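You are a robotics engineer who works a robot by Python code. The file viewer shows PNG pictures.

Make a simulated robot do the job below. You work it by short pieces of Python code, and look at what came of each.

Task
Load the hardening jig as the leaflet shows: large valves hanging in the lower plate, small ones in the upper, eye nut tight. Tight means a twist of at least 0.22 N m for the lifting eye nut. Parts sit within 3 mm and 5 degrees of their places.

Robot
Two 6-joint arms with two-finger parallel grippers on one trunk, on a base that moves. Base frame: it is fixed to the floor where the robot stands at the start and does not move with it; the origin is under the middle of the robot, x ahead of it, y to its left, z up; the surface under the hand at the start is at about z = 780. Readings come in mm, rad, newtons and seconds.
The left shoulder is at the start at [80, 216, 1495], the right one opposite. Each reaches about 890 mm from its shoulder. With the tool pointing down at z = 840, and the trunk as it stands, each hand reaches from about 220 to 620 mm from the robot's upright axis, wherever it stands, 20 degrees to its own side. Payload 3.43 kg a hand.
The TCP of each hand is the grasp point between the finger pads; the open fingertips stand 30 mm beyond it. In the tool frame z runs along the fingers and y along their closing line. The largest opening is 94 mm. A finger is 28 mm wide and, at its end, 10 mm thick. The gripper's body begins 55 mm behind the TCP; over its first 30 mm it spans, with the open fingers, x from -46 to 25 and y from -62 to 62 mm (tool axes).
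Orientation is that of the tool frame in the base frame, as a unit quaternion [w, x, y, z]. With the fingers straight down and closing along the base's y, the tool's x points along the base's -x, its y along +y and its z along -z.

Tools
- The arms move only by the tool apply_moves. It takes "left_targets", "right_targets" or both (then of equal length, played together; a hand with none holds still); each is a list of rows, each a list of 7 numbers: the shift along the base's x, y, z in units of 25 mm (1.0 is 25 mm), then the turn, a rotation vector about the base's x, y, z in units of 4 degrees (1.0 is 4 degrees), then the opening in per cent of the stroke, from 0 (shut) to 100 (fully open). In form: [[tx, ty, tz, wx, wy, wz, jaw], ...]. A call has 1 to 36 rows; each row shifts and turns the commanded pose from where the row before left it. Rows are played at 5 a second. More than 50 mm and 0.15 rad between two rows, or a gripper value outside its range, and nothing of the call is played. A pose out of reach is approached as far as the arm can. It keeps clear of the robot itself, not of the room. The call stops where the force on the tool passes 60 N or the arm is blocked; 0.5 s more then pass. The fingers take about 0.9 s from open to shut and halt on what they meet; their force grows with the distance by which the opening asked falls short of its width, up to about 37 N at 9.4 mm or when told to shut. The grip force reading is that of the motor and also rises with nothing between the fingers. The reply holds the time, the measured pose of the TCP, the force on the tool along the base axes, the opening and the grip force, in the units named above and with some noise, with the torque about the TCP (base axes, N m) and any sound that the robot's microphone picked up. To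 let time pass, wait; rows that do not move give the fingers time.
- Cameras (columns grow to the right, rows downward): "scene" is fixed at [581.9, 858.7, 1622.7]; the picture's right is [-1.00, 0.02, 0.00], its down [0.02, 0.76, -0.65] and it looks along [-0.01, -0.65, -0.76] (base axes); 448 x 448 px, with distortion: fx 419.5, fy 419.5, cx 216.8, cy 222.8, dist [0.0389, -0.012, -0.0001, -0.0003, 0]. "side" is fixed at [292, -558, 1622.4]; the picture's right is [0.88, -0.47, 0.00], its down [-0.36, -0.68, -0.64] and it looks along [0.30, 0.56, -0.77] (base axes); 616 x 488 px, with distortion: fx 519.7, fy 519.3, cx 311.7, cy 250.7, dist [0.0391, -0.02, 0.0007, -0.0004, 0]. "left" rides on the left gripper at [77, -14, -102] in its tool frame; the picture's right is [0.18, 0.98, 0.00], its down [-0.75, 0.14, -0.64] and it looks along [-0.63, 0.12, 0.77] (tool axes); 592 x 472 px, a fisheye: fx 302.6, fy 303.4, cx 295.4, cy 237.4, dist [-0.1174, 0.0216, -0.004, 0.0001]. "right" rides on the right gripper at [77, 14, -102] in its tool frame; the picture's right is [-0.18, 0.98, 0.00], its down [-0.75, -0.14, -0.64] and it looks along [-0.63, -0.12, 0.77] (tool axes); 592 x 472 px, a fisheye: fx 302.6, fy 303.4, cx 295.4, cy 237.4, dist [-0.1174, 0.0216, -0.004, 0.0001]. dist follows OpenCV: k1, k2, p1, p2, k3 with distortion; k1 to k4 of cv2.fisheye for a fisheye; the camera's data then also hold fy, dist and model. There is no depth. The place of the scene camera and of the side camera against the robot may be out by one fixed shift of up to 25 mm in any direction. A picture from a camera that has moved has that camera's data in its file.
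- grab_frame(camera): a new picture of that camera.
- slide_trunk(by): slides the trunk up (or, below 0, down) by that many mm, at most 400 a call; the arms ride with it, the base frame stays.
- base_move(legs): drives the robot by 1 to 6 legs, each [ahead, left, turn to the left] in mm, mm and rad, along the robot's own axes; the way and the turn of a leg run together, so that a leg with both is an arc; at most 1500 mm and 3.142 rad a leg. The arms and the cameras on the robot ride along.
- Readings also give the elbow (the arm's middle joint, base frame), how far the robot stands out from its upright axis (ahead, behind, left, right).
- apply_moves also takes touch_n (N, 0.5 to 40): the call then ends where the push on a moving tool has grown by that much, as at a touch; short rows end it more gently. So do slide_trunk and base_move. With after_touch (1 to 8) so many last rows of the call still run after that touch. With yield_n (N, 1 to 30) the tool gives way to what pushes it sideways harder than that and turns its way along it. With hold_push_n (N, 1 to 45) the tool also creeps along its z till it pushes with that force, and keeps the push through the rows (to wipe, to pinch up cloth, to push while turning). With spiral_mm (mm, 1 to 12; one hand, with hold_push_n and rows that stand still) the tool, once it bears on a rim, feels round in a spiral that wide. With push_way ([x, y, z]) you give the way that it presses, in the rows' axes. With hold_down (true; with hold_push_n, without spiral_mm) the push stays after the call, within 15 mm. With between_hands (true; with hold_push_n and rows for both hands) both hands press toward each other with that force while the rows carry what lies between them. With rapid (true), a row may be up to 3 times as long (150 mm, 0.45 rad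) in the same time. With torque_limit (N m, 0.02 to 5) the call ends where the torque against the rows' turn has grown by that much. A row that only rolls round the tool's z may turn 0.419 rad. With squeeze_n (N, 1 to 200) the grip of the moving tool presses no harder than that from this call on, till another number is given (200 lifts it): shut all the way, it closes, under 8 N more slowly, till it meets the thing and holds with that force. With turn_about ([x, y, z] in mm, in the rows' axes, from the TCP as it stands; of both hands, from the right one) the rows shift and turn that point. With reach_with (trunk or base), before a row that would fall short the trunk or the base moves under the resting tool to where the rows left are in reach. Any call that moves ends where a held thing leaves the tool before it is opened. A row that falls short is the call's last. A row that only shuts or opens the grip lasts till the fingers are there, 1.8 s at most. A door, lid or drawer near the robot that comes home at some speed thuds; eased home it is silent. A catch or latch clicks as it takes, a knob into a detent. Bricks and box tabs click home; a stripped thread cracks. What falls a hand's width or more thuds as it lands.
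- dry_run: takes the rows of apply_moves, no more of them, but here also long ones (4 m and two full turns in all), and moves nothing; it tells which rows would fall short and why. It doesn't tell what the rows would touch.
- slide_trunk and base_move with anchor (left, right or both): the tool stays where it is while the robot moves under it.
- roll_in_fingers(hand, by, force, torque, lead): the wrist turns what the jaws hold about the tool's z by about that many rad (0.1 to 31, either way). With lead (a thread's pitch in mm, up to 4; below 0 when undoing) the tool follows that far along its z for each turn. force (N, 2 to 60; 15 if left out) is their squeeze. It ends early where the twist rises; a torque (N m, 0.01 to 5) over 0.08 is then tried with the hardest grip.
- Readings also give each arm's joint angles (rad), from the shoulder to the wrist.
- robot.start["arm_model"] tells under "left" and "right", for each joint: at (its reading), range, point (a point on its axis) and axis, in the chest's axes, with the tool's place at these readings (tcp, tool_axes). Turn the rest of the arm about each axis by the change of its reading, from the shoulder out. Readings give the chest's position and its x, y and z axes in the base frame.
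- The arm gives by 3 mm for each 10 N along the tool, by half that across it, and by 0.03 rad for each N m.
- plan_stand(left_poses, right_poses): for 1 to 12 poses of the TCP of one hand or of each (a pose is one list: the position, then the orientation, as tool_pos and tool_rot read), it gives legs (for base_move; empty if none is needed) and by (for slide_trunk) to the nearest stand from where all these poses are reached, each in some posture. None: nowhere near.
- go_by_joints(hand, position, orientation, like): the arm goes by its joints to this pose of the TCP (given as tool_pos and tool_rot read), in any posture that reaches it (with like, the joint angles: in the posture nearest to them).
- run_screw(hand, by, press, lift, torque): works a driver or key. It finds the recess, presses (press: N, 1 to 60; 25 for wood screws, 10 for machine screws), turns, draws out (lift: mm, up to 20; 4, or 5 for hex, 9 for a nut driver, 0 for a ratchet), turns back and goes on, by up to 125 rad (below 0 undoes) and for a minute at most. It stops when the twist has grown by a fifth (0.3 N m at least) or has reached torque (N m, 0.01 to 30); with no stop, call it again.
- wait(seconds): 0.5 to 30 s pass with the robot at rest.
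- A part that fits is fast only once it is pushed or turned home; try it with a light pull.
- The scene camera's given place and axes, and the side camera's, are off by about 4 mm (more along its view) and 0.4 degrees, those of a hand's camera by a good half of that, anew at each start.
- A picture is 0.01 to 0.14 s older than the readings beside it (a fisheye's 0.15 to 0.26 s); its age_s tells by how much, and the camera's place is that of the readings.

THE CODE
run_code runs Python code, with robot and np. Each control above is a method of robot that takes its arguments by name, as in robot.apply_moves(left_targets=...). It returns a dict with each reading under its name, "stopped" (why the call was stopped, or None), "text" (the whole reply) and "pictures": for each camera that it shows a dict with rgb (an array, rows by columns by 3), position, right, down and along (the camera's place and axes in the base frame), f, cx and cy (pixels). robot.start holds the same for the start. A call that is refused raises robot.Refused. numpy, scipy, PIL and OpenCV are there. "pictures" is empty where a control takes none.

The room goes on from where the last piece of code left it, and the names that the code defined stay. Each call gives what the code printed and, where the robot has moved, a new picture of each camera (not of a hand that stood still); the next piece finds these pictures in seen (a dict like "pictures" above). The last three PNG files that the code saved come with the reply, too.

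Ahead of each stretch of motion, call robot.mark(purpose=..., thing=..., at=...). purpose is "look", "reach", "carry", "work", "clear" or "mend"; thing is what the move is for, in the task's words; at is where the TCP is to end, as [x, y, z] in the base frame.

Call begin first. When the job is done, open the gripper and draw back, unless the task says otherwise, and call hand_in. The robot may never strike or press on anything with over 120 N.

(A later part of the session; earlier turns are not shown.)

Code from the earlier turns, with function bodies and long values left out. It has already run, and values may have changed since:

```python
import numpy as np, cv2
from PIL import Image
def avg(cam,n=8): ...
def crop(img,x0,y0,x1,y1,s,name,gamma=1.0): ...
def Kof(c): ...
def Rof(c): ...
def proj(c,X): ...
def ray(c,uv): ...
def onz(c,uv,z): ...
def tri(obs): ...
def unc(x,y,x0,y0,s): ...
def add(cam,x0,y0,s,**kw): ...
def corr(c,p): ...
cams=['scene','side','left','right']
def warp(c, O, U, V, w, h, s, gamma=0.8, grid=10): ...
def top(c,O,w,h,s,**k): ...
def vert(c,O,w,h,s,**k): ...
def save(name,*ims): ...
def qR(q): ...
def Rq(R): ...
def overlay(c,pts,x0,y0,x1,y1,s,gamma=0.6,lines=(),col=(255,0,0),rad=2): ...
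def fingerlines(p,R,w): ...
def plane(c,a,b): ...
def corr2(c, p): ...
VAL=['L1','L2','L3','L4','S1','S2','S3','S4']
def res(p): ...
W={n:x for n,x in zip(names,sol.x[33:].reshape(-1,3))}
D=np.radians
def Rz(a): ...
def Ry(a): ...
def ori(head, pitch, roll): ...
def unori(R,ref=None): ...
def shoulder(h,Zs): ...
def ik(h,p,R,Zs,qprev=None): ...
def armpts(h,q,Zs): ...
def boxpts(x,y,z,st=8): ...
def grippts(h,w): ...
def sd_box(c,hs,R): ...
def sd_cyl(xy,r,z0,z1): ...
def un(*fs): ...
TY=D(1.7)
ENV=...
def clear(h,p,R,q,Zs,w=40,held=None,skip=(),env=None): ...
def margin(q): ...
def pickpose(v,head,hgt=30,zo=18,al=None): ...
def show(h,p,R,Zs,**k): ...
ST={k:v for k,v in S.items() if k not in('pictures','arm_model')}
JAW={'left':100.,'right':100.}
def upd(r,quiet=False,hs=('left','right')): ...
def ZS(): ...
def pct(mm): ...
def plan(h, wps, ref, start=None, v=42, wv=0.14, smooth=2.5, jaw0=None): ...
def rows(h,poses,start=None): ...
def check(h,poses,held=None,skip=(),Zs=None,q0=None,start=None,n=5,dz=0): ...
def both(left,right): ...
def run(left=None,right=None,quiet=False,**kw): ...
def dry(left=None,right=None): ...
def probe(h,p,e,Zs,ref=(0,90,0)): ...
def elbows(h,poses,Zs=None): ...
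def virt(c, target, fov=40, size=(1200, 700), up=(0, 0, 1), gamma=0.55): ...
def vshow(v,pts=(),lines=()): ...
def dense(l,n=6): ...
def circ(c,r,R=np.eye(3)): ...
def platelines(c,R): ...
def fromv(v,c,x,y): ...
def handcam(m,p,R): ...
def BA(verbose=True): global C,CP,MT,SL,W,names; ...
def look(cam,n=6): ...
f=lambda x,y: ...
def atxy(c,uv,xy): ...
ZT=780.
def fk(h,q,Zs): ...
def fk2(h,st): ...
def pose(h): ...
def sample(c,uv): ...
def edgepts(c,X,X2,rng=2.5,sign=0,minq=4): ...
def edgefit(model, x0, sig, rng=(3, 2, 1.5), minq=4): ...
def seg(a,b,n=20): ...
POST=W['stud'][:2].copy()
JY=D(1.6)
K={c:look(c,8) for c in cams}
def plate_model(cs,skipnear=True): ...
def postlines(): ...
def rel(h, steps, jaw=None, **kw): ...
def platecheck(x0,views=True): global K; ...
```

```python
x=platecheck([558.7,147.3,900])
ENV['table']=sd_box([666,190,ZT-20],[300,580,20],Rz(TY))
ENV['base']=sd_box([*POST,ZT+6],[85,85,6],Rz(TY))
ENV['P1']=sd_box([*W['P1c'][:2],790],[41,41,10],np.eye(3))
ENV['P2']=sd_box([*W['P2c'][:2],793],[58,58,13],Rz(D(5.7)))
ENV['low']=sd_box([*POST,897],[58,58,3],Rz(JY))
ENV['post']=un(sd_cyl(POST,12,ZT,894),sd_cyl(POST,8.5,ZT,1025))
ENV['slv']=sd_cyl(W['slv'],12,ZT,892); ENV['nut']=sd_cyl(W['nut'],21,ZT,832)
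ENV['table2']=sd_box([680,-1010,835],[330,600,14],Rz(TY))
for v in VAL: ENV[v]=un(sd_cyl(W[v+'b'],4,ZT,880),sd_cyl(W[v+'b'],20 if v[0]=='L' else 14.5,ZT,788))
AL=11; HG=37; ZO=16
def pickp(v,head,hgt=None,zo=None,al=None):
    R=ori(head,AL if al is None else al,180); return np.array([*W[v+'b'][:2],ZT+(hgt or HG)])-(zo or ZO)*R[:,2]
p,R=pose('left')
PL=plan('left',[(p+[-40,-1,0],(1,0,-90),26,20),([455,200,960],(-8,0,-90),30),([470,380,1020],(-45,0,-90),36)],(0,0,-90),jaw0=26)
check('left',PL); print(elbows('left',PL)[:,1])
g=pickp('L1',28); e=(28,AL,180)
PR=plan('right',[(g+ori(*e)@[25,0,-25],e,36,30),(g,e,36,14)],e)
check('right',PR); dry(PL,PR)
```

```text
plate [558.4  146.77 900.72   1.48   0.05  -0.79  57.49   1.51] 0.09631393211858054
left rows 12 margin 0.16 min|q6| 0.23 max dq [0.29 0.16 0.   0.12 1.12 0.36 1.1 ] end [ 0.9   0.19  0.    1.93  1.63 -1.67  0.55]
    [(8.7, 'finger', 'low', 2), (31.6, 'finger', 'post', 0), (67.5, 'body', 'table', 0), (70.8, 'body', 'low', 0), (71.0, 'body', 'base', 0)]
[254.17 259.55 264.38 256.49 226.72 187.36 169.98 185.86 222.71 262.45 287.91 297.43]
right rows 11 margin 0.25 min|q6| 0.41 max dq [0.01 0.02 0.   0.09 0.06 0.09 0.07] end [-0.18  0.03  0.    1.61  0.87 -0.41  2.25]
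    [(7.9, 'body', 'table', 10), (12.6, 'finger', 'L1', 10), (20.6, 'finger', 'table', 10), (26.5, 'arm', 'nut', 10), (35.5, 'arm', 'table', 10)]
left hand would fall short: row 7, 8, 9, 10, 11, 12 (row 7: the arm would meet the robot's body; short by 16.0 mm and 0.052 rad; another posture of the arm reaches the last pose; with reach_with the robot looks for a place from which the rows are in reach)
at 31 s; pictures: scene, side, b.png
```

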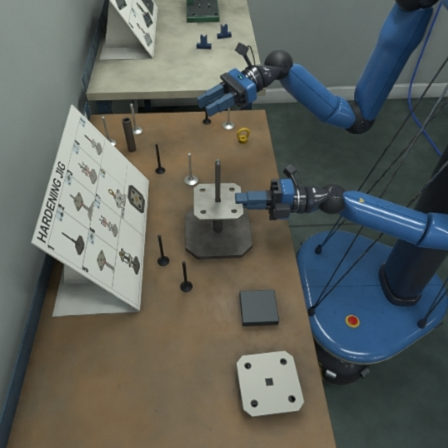

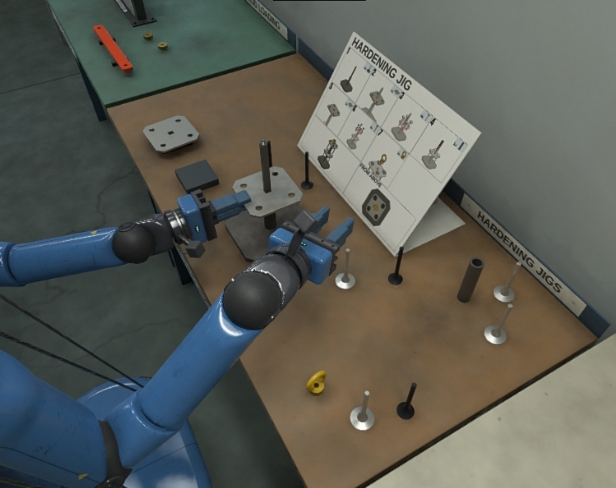

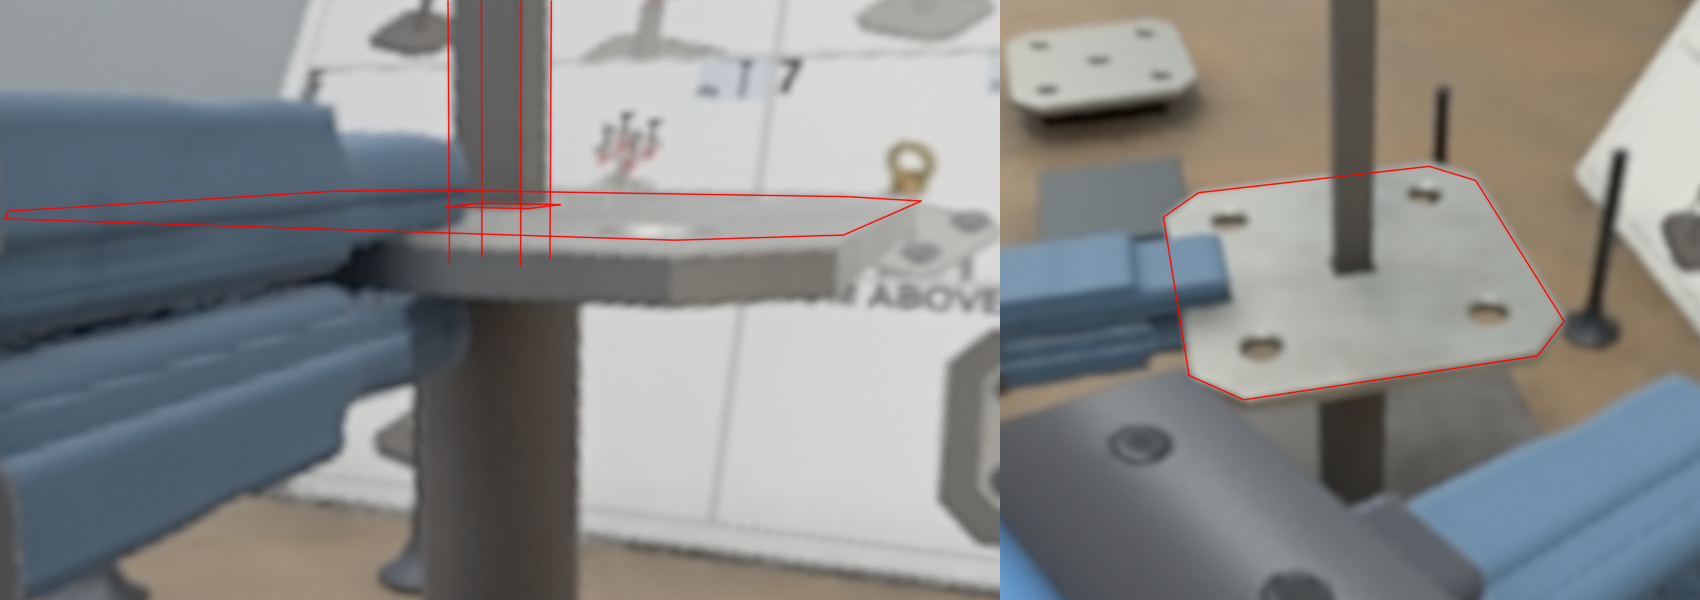

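```python
def okdry(left=None,right=None):
    a,n=both(left,right); t=robot.dry_run(**{k:v[:36] for k,v in a.items()})['text']
    if t!='every row is in reach': print(t)
    return t=='every row is in reach'
p,R=pose('left')
PL=plan('left',[(p+[-32,-1,1],(1,0,-90),26,16),([462,152,985],(0,8,-90),30),([515,270,1040],(-14,8,-90),33),([485,380,1040],(-45,0,-90),36)],(0,0,-90),jaw0=26,v=34,smooth=2)
check('left',PL); ey=elbows('left',PL)[:,1]; print(ey)
if okdry(PL,PR) and ey.min()>183:
    robot.mark(purpose='clear',thing='lower plate',at=[485,380,1040])
    r=rel('left',[[0,0,0]],jaw=26)
    r=run(PL)
    x=platecheck([558.7,147.3,900],False)
    robot.mark(purpose='reach',thing='large valve',at=g.round(1).tolist())
    r=run(None,PR)
```

```text
left rows 15 margin 0.05 min|q6| 0.40 max dq [0.19 0.09 0.   0.14 0.37 0.14 0.32] end [ 0.87  0.24  0.    1.93  1.62 -1.64  0.6 ]
    [(7.2, 'finger', 'low', 2), (31.7, 'finger', 'post', 0), (67.6, 'body', 'table', 0), (70.9, 'body', 'low', 0), (71.1, 'body', 'base', 0)]
[254.3  260.26 266.15 265.22 256.93 241.25 221.06 207.77 207.91 217.32 232.3  253.45 279.84 300.56 308.28]
t 33.1 stopped: None chest [1.6, 0.5, 1234.6] base [-1.5, 0.5, -0.003]
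  left [487.37 144.92 895.21] [  1.3   -0.21 -89.76] F [0.1, 0.0, -0.2] T [-0.02, 0.01, 0.02] w 24.9 0.1 q [-0.36 -0.39  0.    2.11 -1.23 -0.4   2.77]
t 36.6 stopped: None chest [1.6, 0.5, 1234.6] base [-1.5, 0.5, -0.003]
  left [ 485.51  381.72 1040.56] [-44.92   0.18 -90.07] F [0.4, -0.1, -0.5] T [-0.02, 0.03, 0.01] w 33.8 0.1 q [ 0.87  0.24  0.    1.93  1.62 -1.64  0.61]
  > left joints allow a turn about the tool's z of: [3.491, -2.269]
plate [558.47 146.79 900.63   1.5   -0.08   0.04  57.47   1.56] 0.0968403451823687
t 39.0 stopped: None chest [1.7, 0.6, 1234.6] base [-1.5, 0.5, -0.003]
  right [618.85 -56.64 821.62] [  28.32   10.82 -179.96] F [-0.9, -0.2, 0.3] T [0.03, -0.01, -0.01] w 35.0 0.1 q [-0.17  0.03  0.    1.62  0.88 -0.41  2.25]
  > right joints allow a turn about the tool's z of: [0.698, -5.236]
at 39 s; pictures: scene, right, left, side
```

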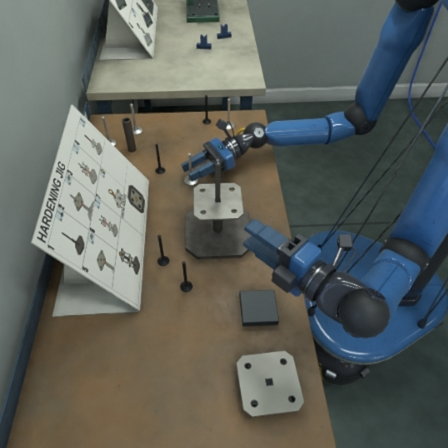

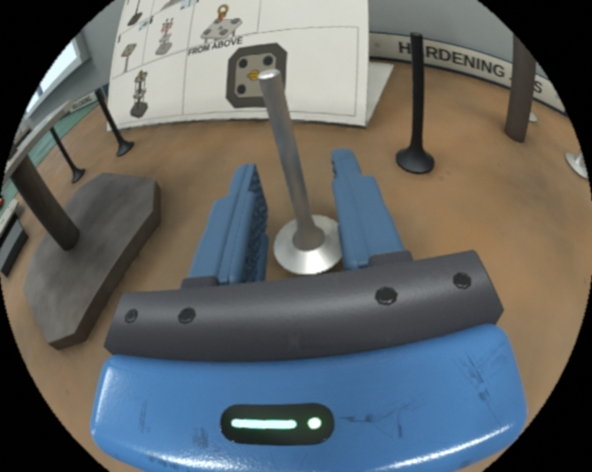

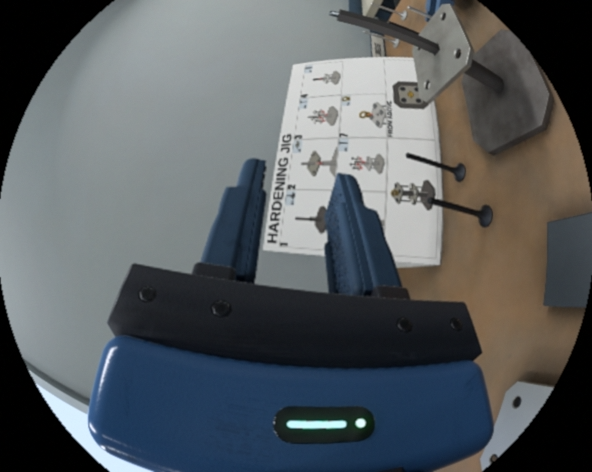

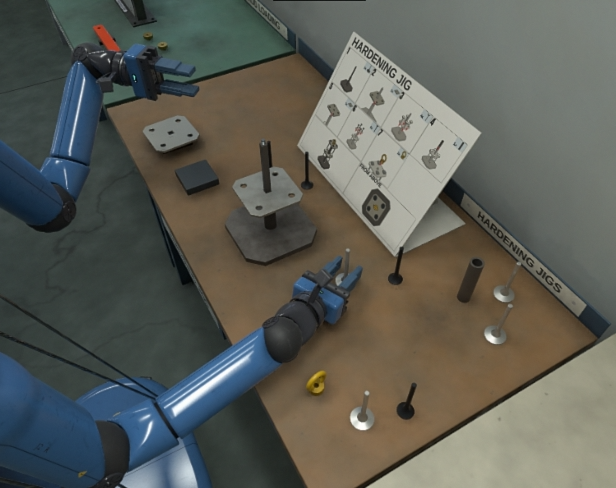

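```python
def frame(a):
    a=np.array(a,float); a/=np.linalg.norm(a); u=np.cross([0,1,0] if abs(a[1])<0.9 else [1,0,0],a); u/=np.linalg.norm(u); return np.c_[u,np.cross(a,u),a]
def stemedges(c,o,a,h0,h1,r=3.5,n=15):
    o=np.array(o,float); a=np.array(a,float); d=o-c['position']; d-=a*(d@a); L=np.linalg.norm(d); d/=L; s=np.cross(a,d); k=r/L
    return [seg(o+a*h0+r*(sg*s*np.sqrt(1-k*k)-d*k),o+a*h1+r*(sg*s*np.sqrt(1-k*k)-d*k),n) for sg in (1,-1)]
def valvelines(c,o,a,R_=20):
    F=frame(a); a=F[:,2]; o=np.array(o,float)
    return [e[0] for e in stemedges(c,o,a,20,99)]+[circ(o+a*1.5,R_,F),circ(o+a*99,3.3,F)]
def fitstand(c,v):
    Rr=20 if v[0]=='L' else 14.5; z=np.array([0,0,1.])
    def model(x):
        o=np.array([x[0],x[1],ZT]); out=[(c,X,X2,0) for X,X2 in stemedges(c,o,z,30,92,x[2])]
        return out
    best=None
    d=W[v+'b']-c['position']; s=np.array([d[1],-d[0]]); s/=np.linalg.norm(s)
    for off in (0,-1.2,1.2):
        x,err,n=edgefit(model,[*(W[v+'b'][:2]+off*s),3.5],[2,2,0.1],rng=(4,2.5,1.5))
        if best is None or err/ (1+min(n))<best[1]/(1+min(best[2])): best=(x,err,n)
    return best
cr=look('right',8); p,R=pose('right'); RV={'r1':cr}
x,err,n=fitstand(cr,'L1'); print(x,err,n,W['L1b'],R.T@(np.array([x[0],x[1],ZT+HG])-p))
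pts=[W[k] for k in ('S1b','S1t','S3b','S4b','S4t','L3b','L4b')]+[[*W['slv'][:2],780]]
save('a.png',overlay(cr,pts,0,0,592,360,3,gamma=.9,lines=valvelines(cr,[*W['L1b'][:2],ZT],[0,0,1])))
save('b.png',vert(cr,[x[0],x[1],830],60,130,7))
```

```text
[631.78 -50.13   3.77] 0.16092910376468572 [15, 13] [632.39 -49.59 781.06] [-1.83  0.41 15.08]
at 39 s; pictures: a.png, b.png
```

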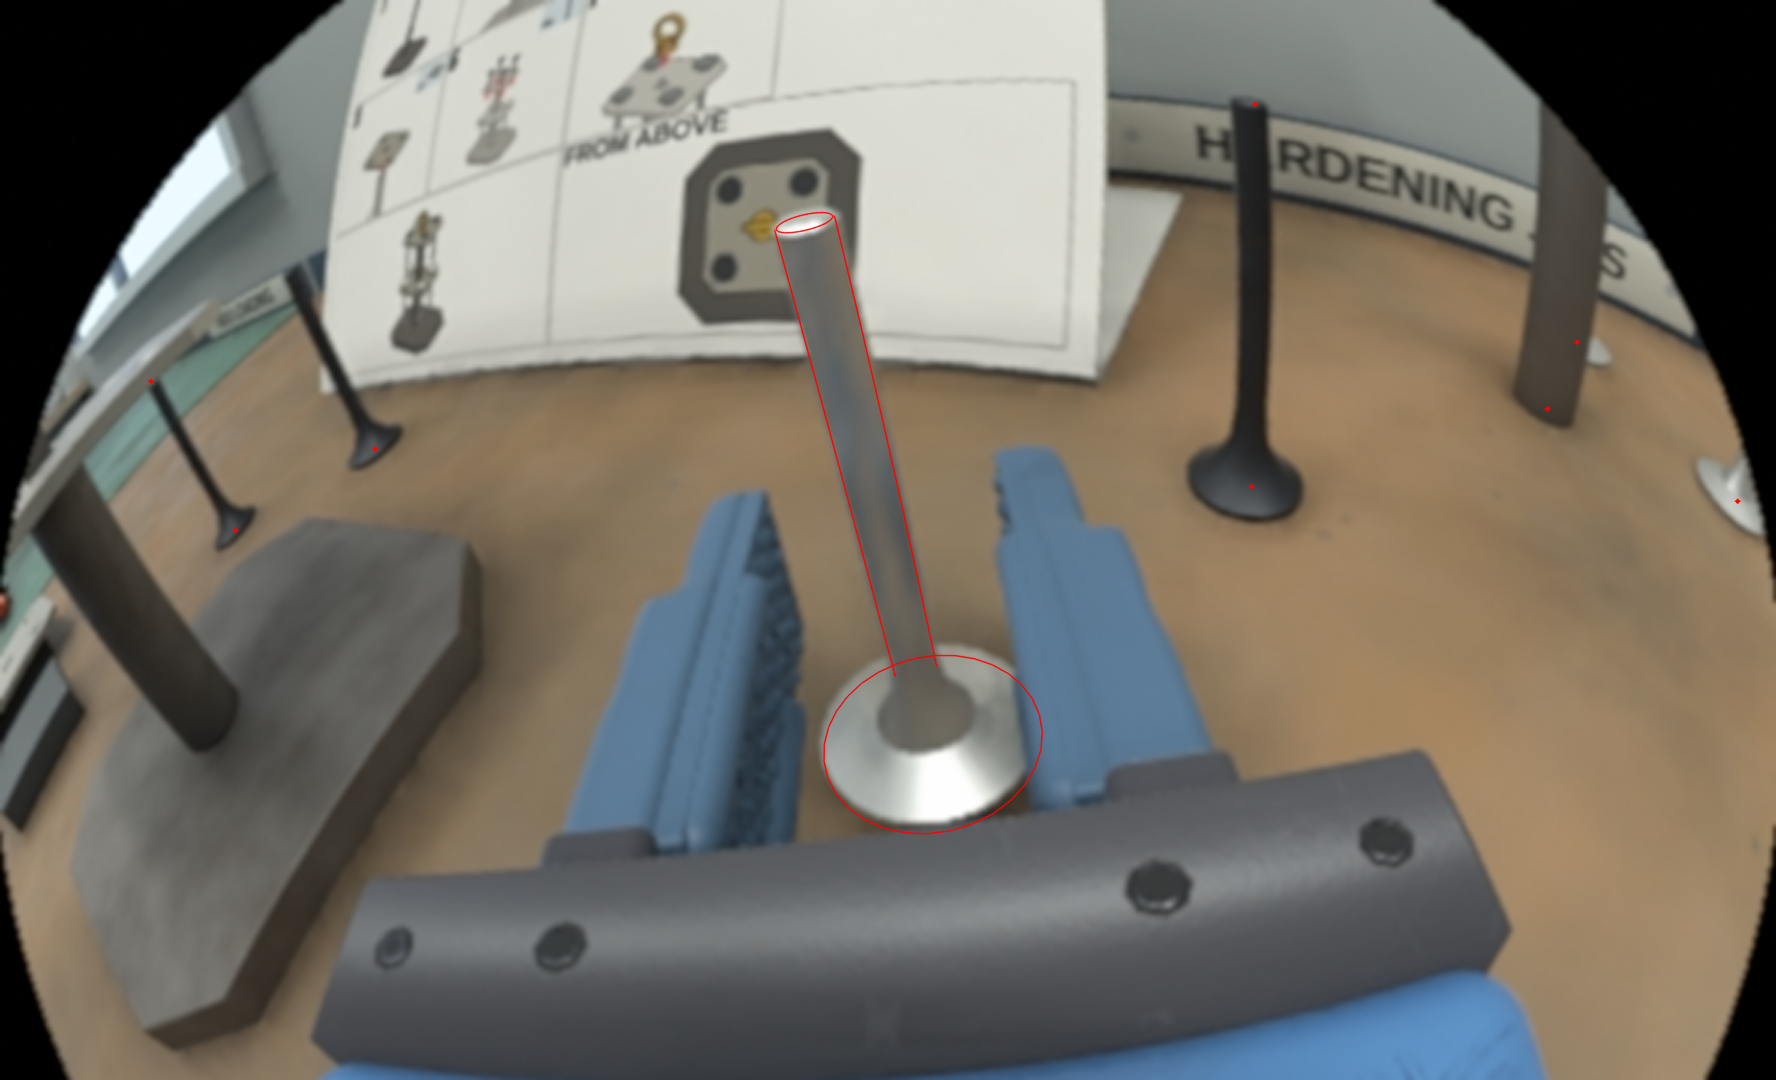

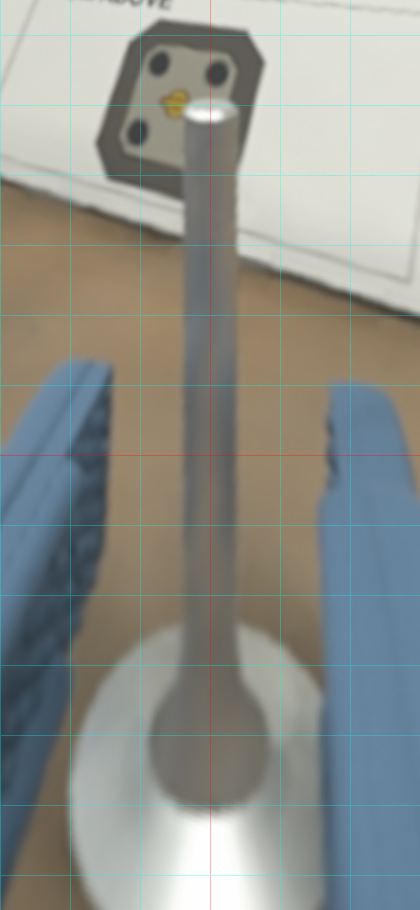

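```python
PC=np.array([558.55,147.0]); PY=D(1.5); ZL=900.5
def hole(a,b,z): return np.array([*(PC+(Rz(PY)@[36*a,36*b,0])[:2]),z])
def heldvalve(o,a,Rr):
    F=frame(a); return np.vstack([circ(o+F[:,2]*h,r,F)[::3] for h,r in [(0,Rr),(3,Rr),(9,8)]+[(h,3.8) for h in range(20,101,10)]])
def grasp(h,v,xy,dz=0):
    # centre on the stem while closing; remember the valve in the tool's axes
    global VO,VA,HV
    p,R=pose(h); t=R.T@(np.array([xy[0],xy[1],ZT+HG])-p); d=R[:,1]*t[1]+[0,0,dz]
    r=rel(h,[list(d),[0,0,0]],jaw=[JAW[h]*0.6,0])
    VO=R.T@(np.array([xy[0],xy[1],ZT])-p-d); VO[1]=0; VA=R.T@[0,0,1.]; VA[1]=0; VA/=np.linalg.norm(VA)
    HV=heldvalve(VO,VA,20 if v[0]=='L' else 14.5); print('VO',VO,'VA',VA)
    return r
def placep(H,head,tipz):
    al=np.degrees(np.arctan2(-VA[2],VA[0])); e=(head,-al,0); R=ori(*e)
    return np.array([H[0],H[1],H[2]+tipz])-R@(VO+99.5*VA),e
r=grasp('right','L1',[632.6,-49.7],dz=-1.2)
p,R=pose('right'); H=hole(1,-1,ZL); g,e=placep(H,75,8)
PR=plan('right',[(p+[0,0,45],(28,AL,180),0,20),([612,-20,960],(45,3,100),0),(g+[-3,-12,22],(73,e[1],5),0),(g,e,0,12)],(28,AL,180))
q=check('right',PR,held=HV,skip=('L1',))
g2,e2=placep(H,75,-41); check('right',[(g2,ori(*e2),0),(g2,ori(*e2),52)],skip=('L1',),q0=q,start=PR[-1][:2])
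if 4<ST['right_grip_width']<10 and okdry(None,PR):
    robot.mark(purpose='carry',thing='large valve',at=g2.round(1).tolist())
    r=run(None,PR)
```

```text
t 39.9 stopped: None chest [1.6, 0.6, 1234.6] base [-1.5, 0.5, -0.003]
  right [619.37 -55.8  819.95] [  27.82   10.81 -179.95] F [0.2, 0.3, -0.3] T [0.02, -0.04, 0.02] w 7.1 36.9 q [-0.18  0.03  0.    1.62  0.86 -0.4   2.27]
VO [-36.82   0.    22.71] VA [ 0.98  0.   -0.19]
right rows 31 margin 0.60 min|q6| 0.40 max dq [0.01 0.02 0.   0.05 0.06 0.04 0.17] end [-0.25  0.34  0.    1.42  1.68 -1.04 -1.46]
    [(1.6, 'held', 'table', 0), (8.0, 'held', 'low', 30), (9.6, 'body', 'table', 0), (22.6, 'finger', 'table', 0), (24.0, 'held', 'post', 30)]
right rows 2 margin 0.95 min|q6| 1.04 max dq [0.   0.   0.   0.15 0.09 0.02 0.18] end [-0.25  0.34  0.    1.27  1.77 -1.06 -1.64]
    [(0.7, 'finger', 'low', 1), (4.7, 'finger', 'post', 1), (8.9, 'cam', 'table', 0), (28.4, 'body', 'low', 0), (32.4, 'cam', 'base', 0)]
t 46.4 stopped: None chest [1.8, 0.7, 1234.6] base [-1.5, 0.5, -0.003]
  right [591.42  96.53 967.9 ] [ 74.72 -10.67  -0.06] F [0.9, -0.2, -0.6] T [0.02, 0.02, 0.03] w 6.6 36.9 q [-0.25  0.33  0.    1.44  1.67 -1.03 -1.45]
  > right joints allow a turn about the tool's z of: [4.363, -1.396]
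at 46 s; pictures: scene, right, side
```

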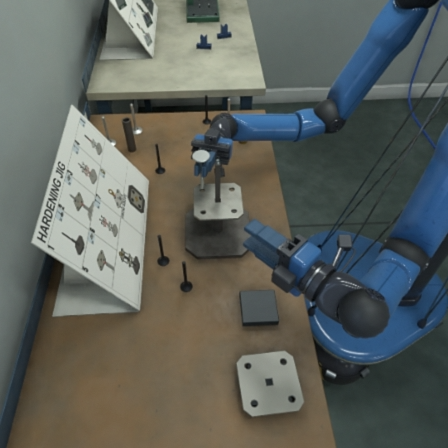

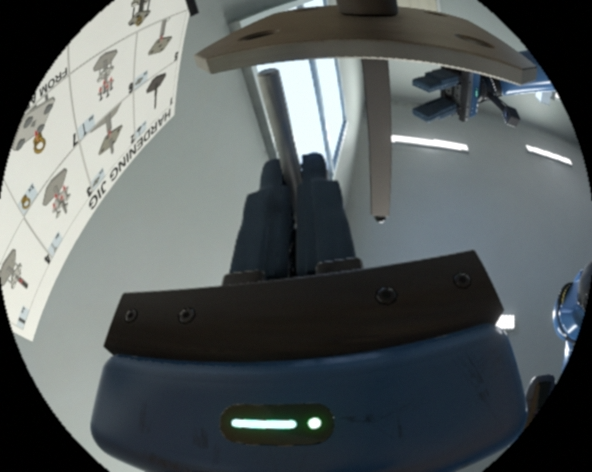

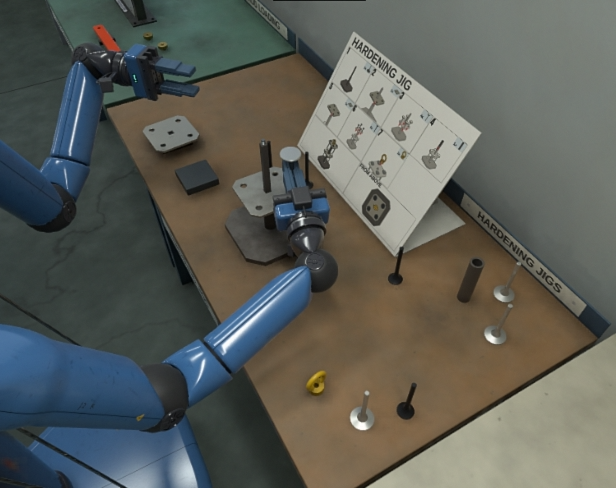

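```python
def holecheck(h,H,Rr=20,other=None):
    global K
    K={c:look(c,6) for c in cams}; p,R=pose(h); o=p+R@VO; a=R@VA
    print('tip-hole',o+99.5*a-H,'tilt',np.degrees(a[:2]))
    ims=[]
    for cn,fov in [(h,38),('scene',9),('side',9),(other or ('left' if h=='right' else 'right'),20)]:
        v=virt(K[cn],H+[0,0,(12 if cn==h else 40)],fov=fov,size=(440,640),gamma=.55 if cn==h else .8)
        ims.append(vshow(v,lines=valvelines(v,o,a,Rr)+[circ(H,6.5),circ(H-[0,0,6],6.5)][:2 if cn==h else 1]))
    save('a.png',*ims)
holecheck('right',H)
```

```text
tip-hole [ 0.02 -0.73  8.29] tilt [ 0.02 -0.16]
at 46 s; pictures: a.png
```

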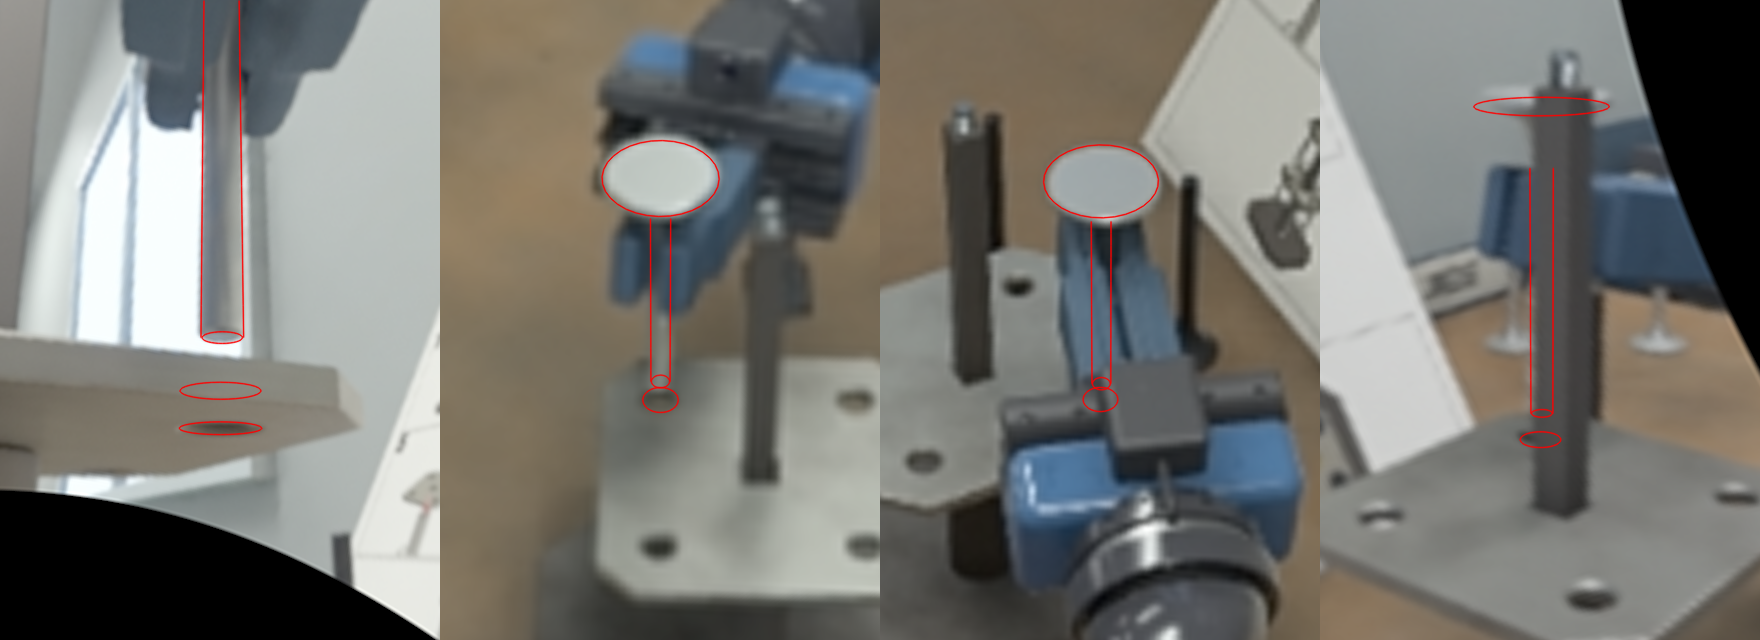

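```python
def insert(h,H,depth=39):
    p,R=pose(h); d=H-(p+R@(VO+99.5*VA)); dz=d[2]-depth; n=int(np.ceil(-dz/5))
    return rel(h,[[0.7*d[0],0.7*d[1],dz/n]]+[[0,0,dz/n]]*(n-1),touch_n=3)
r=insert('right',H)
if not r['stopped']:
    c1=look('right',2)
    r=rel('right',[[0,0,0]]*3,jaw=[22,48,48])
    c2=look('right',4)
    save('a.png',*[vshow(virt(c,H+[0,0,-10],fov=60,size=(700,800),gamma=.6),lines=valvelines(virt(c,H+[0,0,-10],fov=60,size=(700,800)),H+[0,0,13],[0,0,-1])[:2]) for c in (c1,c2)])
```

```text
t 48.7 stopped: None chest [1.8, 0.6, 1234.6] base [-1.5, 0.5, -0.003]
  right [590.6   96.71 920.9 ] [ 74.77 -10.7    0.07] F [-0.6, 0.6, -1.4] T [0.01, -0.02, 0.02] w 6.6 36.9 q [-0.25  0.33  0.    1.29  1.76 -1.05 -1.62]
t 50.1 stopped: None chest [1.6, 0.6, 1234.6] base [-1.5, 0.5, -0.003]
  right [590.75  95.78 921.12] [ 74.61 -11.16   0.2 ] F [-0.4, -0.5, -0.3] T [0.0, 0.0, -0.01] w 44.9 0.1 q [-0.25  0.33  0.    1.28  1.77 -1.05 -1.62]
at 50 s; pictures: scene, right, side, a.png
```

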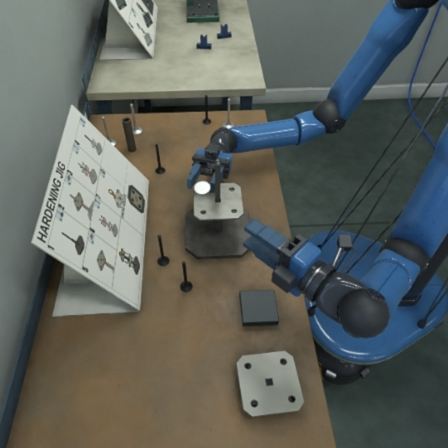

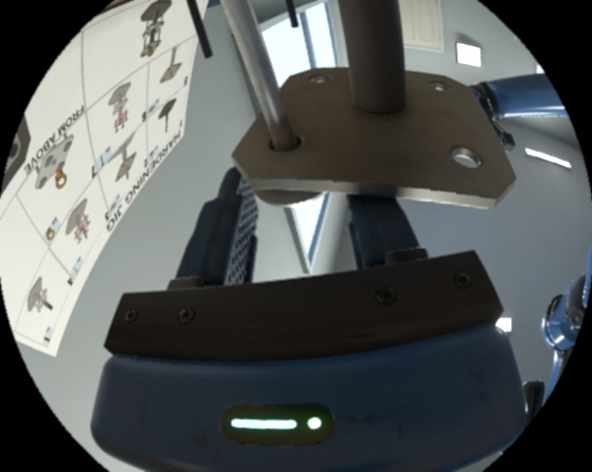

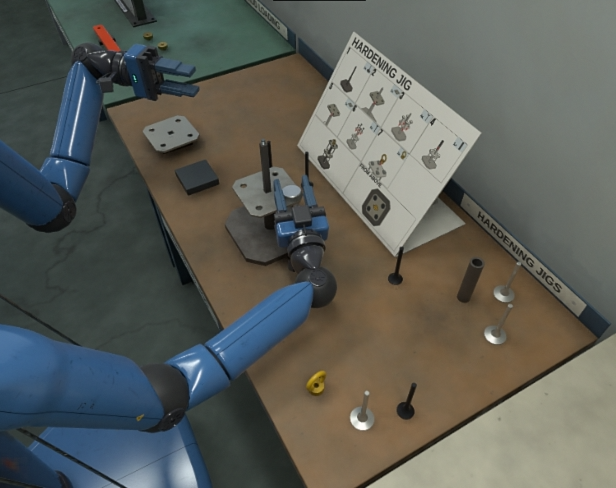

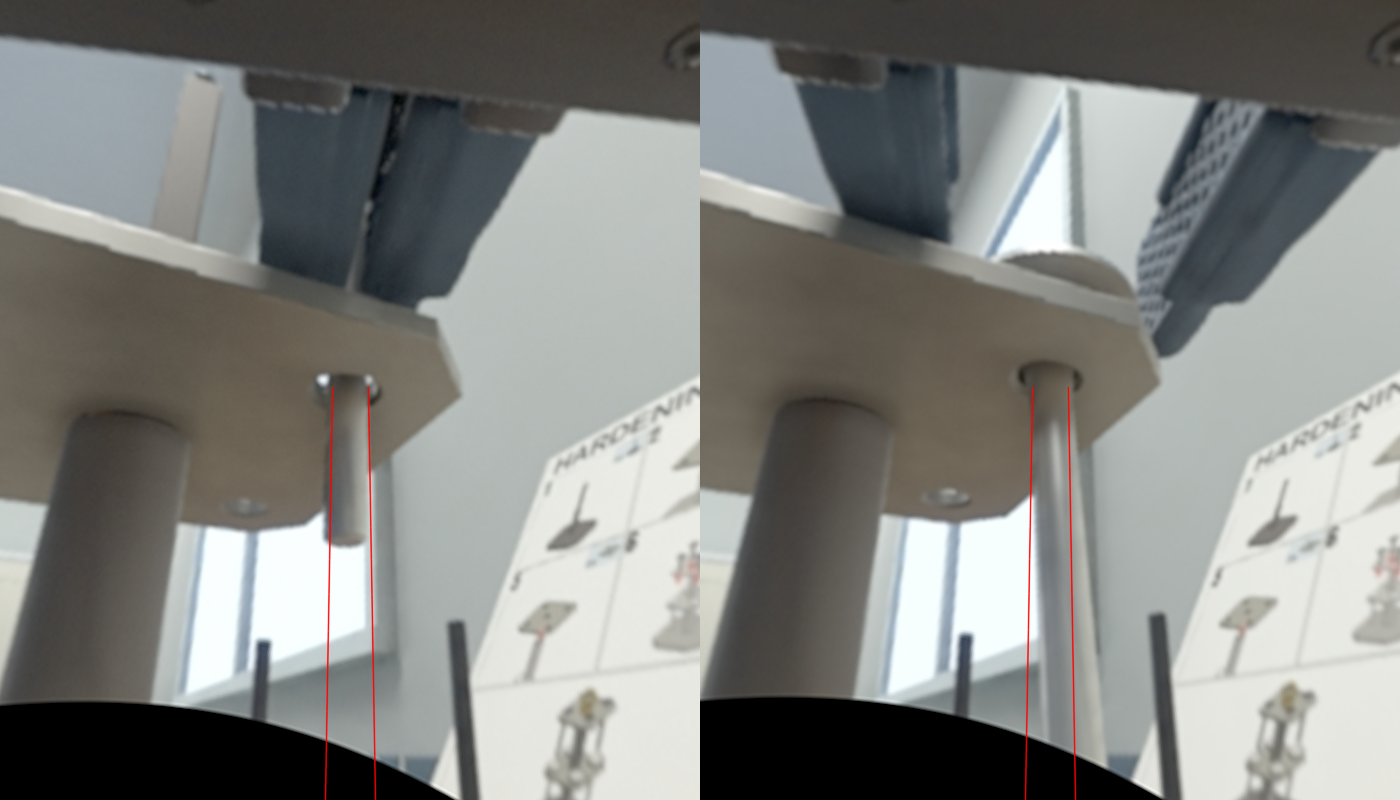

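```python
def hangfit(cs_stem,cs_head,H,Rr=20,hs=13,x0=(0,0),h0=28,h1=92,rs=3.8):
    # valve pivots about the hole; x: tilt x,y (deg, way of the tip), shift x,y, height of face over plate
    def oa(x):
        a=np.array([np.sin(D(x[0])),np.sin(D(x[1])),-1.]); a/=np.linalg.norm(a); return H+[x[2],x[3],0]-a*x[4],a
    def model(x):
        o,a=oa(x); out=[]
        for c,ha,hb in cs_stem: out+=[(c,X,X2,0) for X,X2 in stemedges(c,o,a,ha,hb,rs,25)]
        for c in cs_head:
            X=circ(o+a*0.7,Rr,frame(a)); out.append((c,X[:-1],X[:-1]+0.05*(X[1:]-np.roll(X[:-1],1,0)),0))
        return out
    x,err,n=edgefit(model,[*x0,0,0,hs],[6,6,1,1,3],rng=(5,3,1.5)); return x,err,n,oa(x)
for i in range(3):
    c=look('right',1); print(hangfit([(c,28,70)],[],H,x0=(3,-1))[:3])
p,R=pose('right')
g=pickp('L2',3); e=(3,AL,180)
ENV.pop('L1'); ENV['h1']=un(sd_cyl(H,20,905,915),sd_cyl(H,5,812,915))
PR=plan('right',[(p+R@[-28,0,-22],(75,-11,0),48,16),([560,-70,990],(52,0,55),42),(g+ori(*e)@[110,-15,-40],(8,9,165),36),(g+ori(*e)@[25,0,-28],e,36,30),(g,e,36,14)],(75,-11,0),smooth=2)
q=check('right',PR); print(elbows('right',PR)[:,1].max(),okdry(None,PR))
```

```text
(array([ -1.44, -10.76,  -2.2 ,  -3.93,  13.14]), np.float64(0.12749392080763788), [25, 23])
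(array([ -2.49, -12.86,  -1.26,  -2.06,  13.16]), np.float64(0.10306018733302691), [25, 23])
(array([ -2.39, -12.46,  -1.3 ,  -2.3 ,  13.06]), np.float64(0.09092281244052759), [25, 23])
right rows 33 margin 0.28 min|q6| 0.55 max dq [0.03 0.04 0.   0.09 0.06 0.07 0.2 ] end [ 0.45 -0.32  0.    1.94  1.1  -0.55  2.  ]
    [(2.3, 'finger', 'h1', 0), (5.5, 'finger', 'low', 0), (7.6, 'finger', 'L2', 27), (7.8, 'finger', 'post', 0), (7.9, 'body', 'table', 32)]
right hand would fall short: row 27, 28, 29 (row 27: the arm would meet the robot's body; short by 11.0 mm and 0.07 rad; another posture of the arm reaches the last pose; with reach_with the robot looks for a place from which the rows are in reach)
-169.8319987615159 False
at 50 s; pictures: scene, side
```

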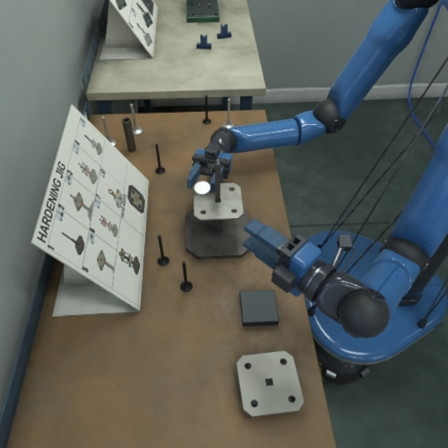

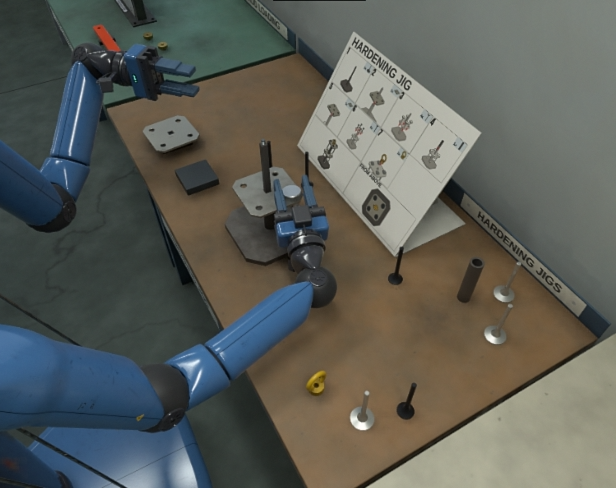

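```python
def hangview(H,Rr=20,x=None,fovs=None,name='a.png',hs=13,fresh=True):
    global K
    if fresh: K={c:look(c,8) for c in cams}
    o,a=(H+[0,0,hs],np.array([0,0,-1.])) if x is None else x
    ims=[]
    for cn in cams:
        t=H-[0,0,35]; L=np.linalg.norm(K[cn]['position']-t)
        v=virt(K[cn],t,fov=2*np.degrees(np.arctan(48/L)),size=(440,640),gamma=.6)
        ims.append(vshow(v,lines=valvelines(v,o,a,Rr)))
    save(name,*ims)
hangview(H)
```

```text
at 50 s; pictures: a.png
```

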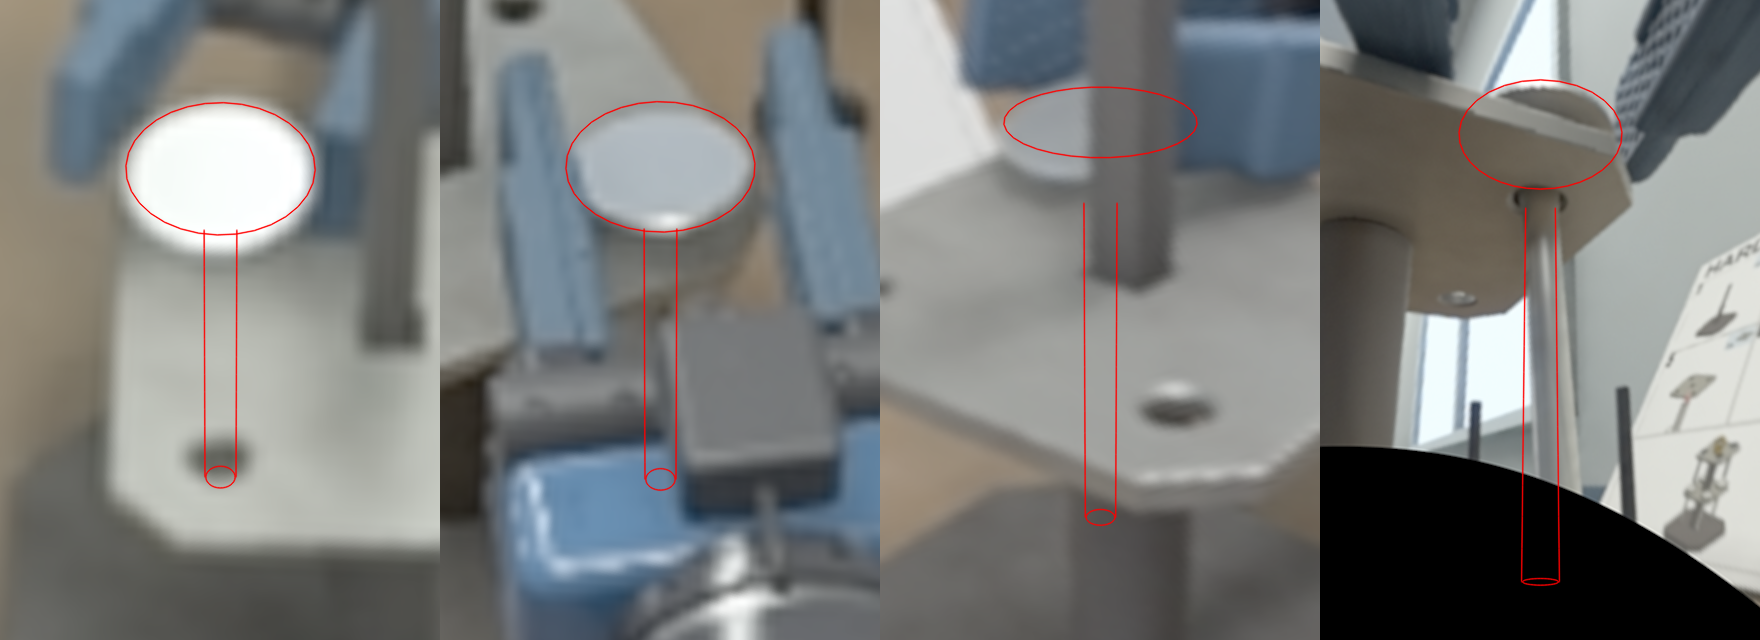

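```python
p1,R1=c1['pose']
def model(x):
    o=p1+R1@(VO+[0,x[0],0]); a=R1@(VA+[0,x[1],0]); return [(c1,X,X2,0) for X,X2 in stemedges(c1,o,a,70,96,x[2],20)]
print(edgefit(model,[0,0,3.8],[1,0.02,1]))
hv=[]
for cn in ('scene','side','left'):
    L=np.linalg.norm(K[cn]['position']-H); hv.append(virt(K[cn],H+[0,0,10],fov=2*np.degrees(np.arctan(30/L)),size=(580,480),gamma=1.0))
for rs in (3.8,4.0):
    x,err,n,oa=hangfit([(K['right'],28,70)],[K['scene'],K['side']],H,x0=(2,-6),rs=rs,hs=11); print(rs,x,err,n)
Image.fromarray(np.vstack([np.hstack([vshow(v) for v in hv]),np.hstack([vshow(v,lines=[circ(oa[0],20,frame(oa[1])),circ(oa[0]+3*oa[1],20,frame(oa[1]))]) for v in hv])])).save('a.png')
```

```text
(array([ 0.06, -0.  ,  4.02]), np.float64(0.12699384565130786), [11, 17])
3.8 [ 0.06 -7.65 -0.31 -0.27 10.61] 0.1136238339278546 [25, 12, 32, 27]
4.0 [-0.74 -8.95 -0.5  -0.39 10.82] 0.13703182096474842 [25, 24, 32, 27]
at 50 s; pictures: a.png
```

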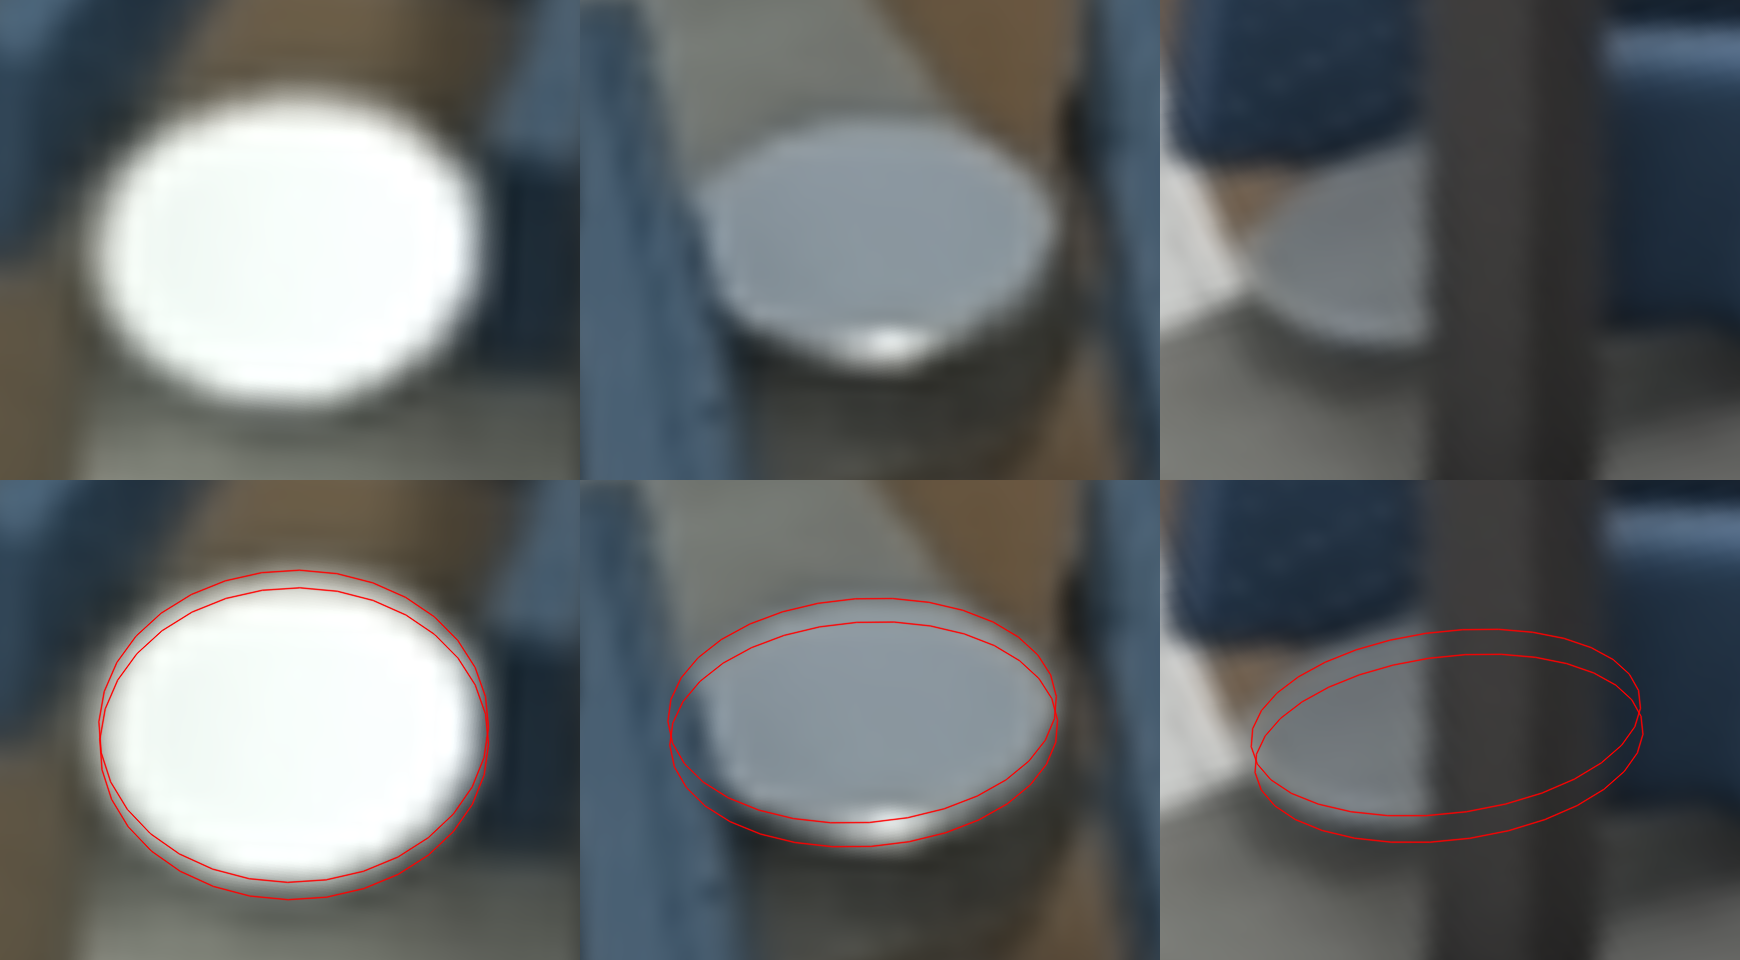

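```python
for s in (1.3,6):
    r=upd(robot.wait(seconds=s),True); K={c:look(c,5) for c in cams}
    x,err,n,oa=hangfit([(K['right'],28,70)],[K['scene'],K['side']],H,x0=(0,-8),rs=4,hs=11); print(ST['clock'],x,err,n)
hangview(H,hs=11,fresh=False)
```

```text
51.4 [-1.05 -7.09 -0.43 -0.15 10.7 ] 0.10021744796759023 [25, 25, 32, 27]
57.4 [-1.1  -7.09 -0.4  -0.16 10.7 ] 0.1027359800155537 [25, 24, 32, 27]
at 57 s; pictures: scene, side, a.png
```

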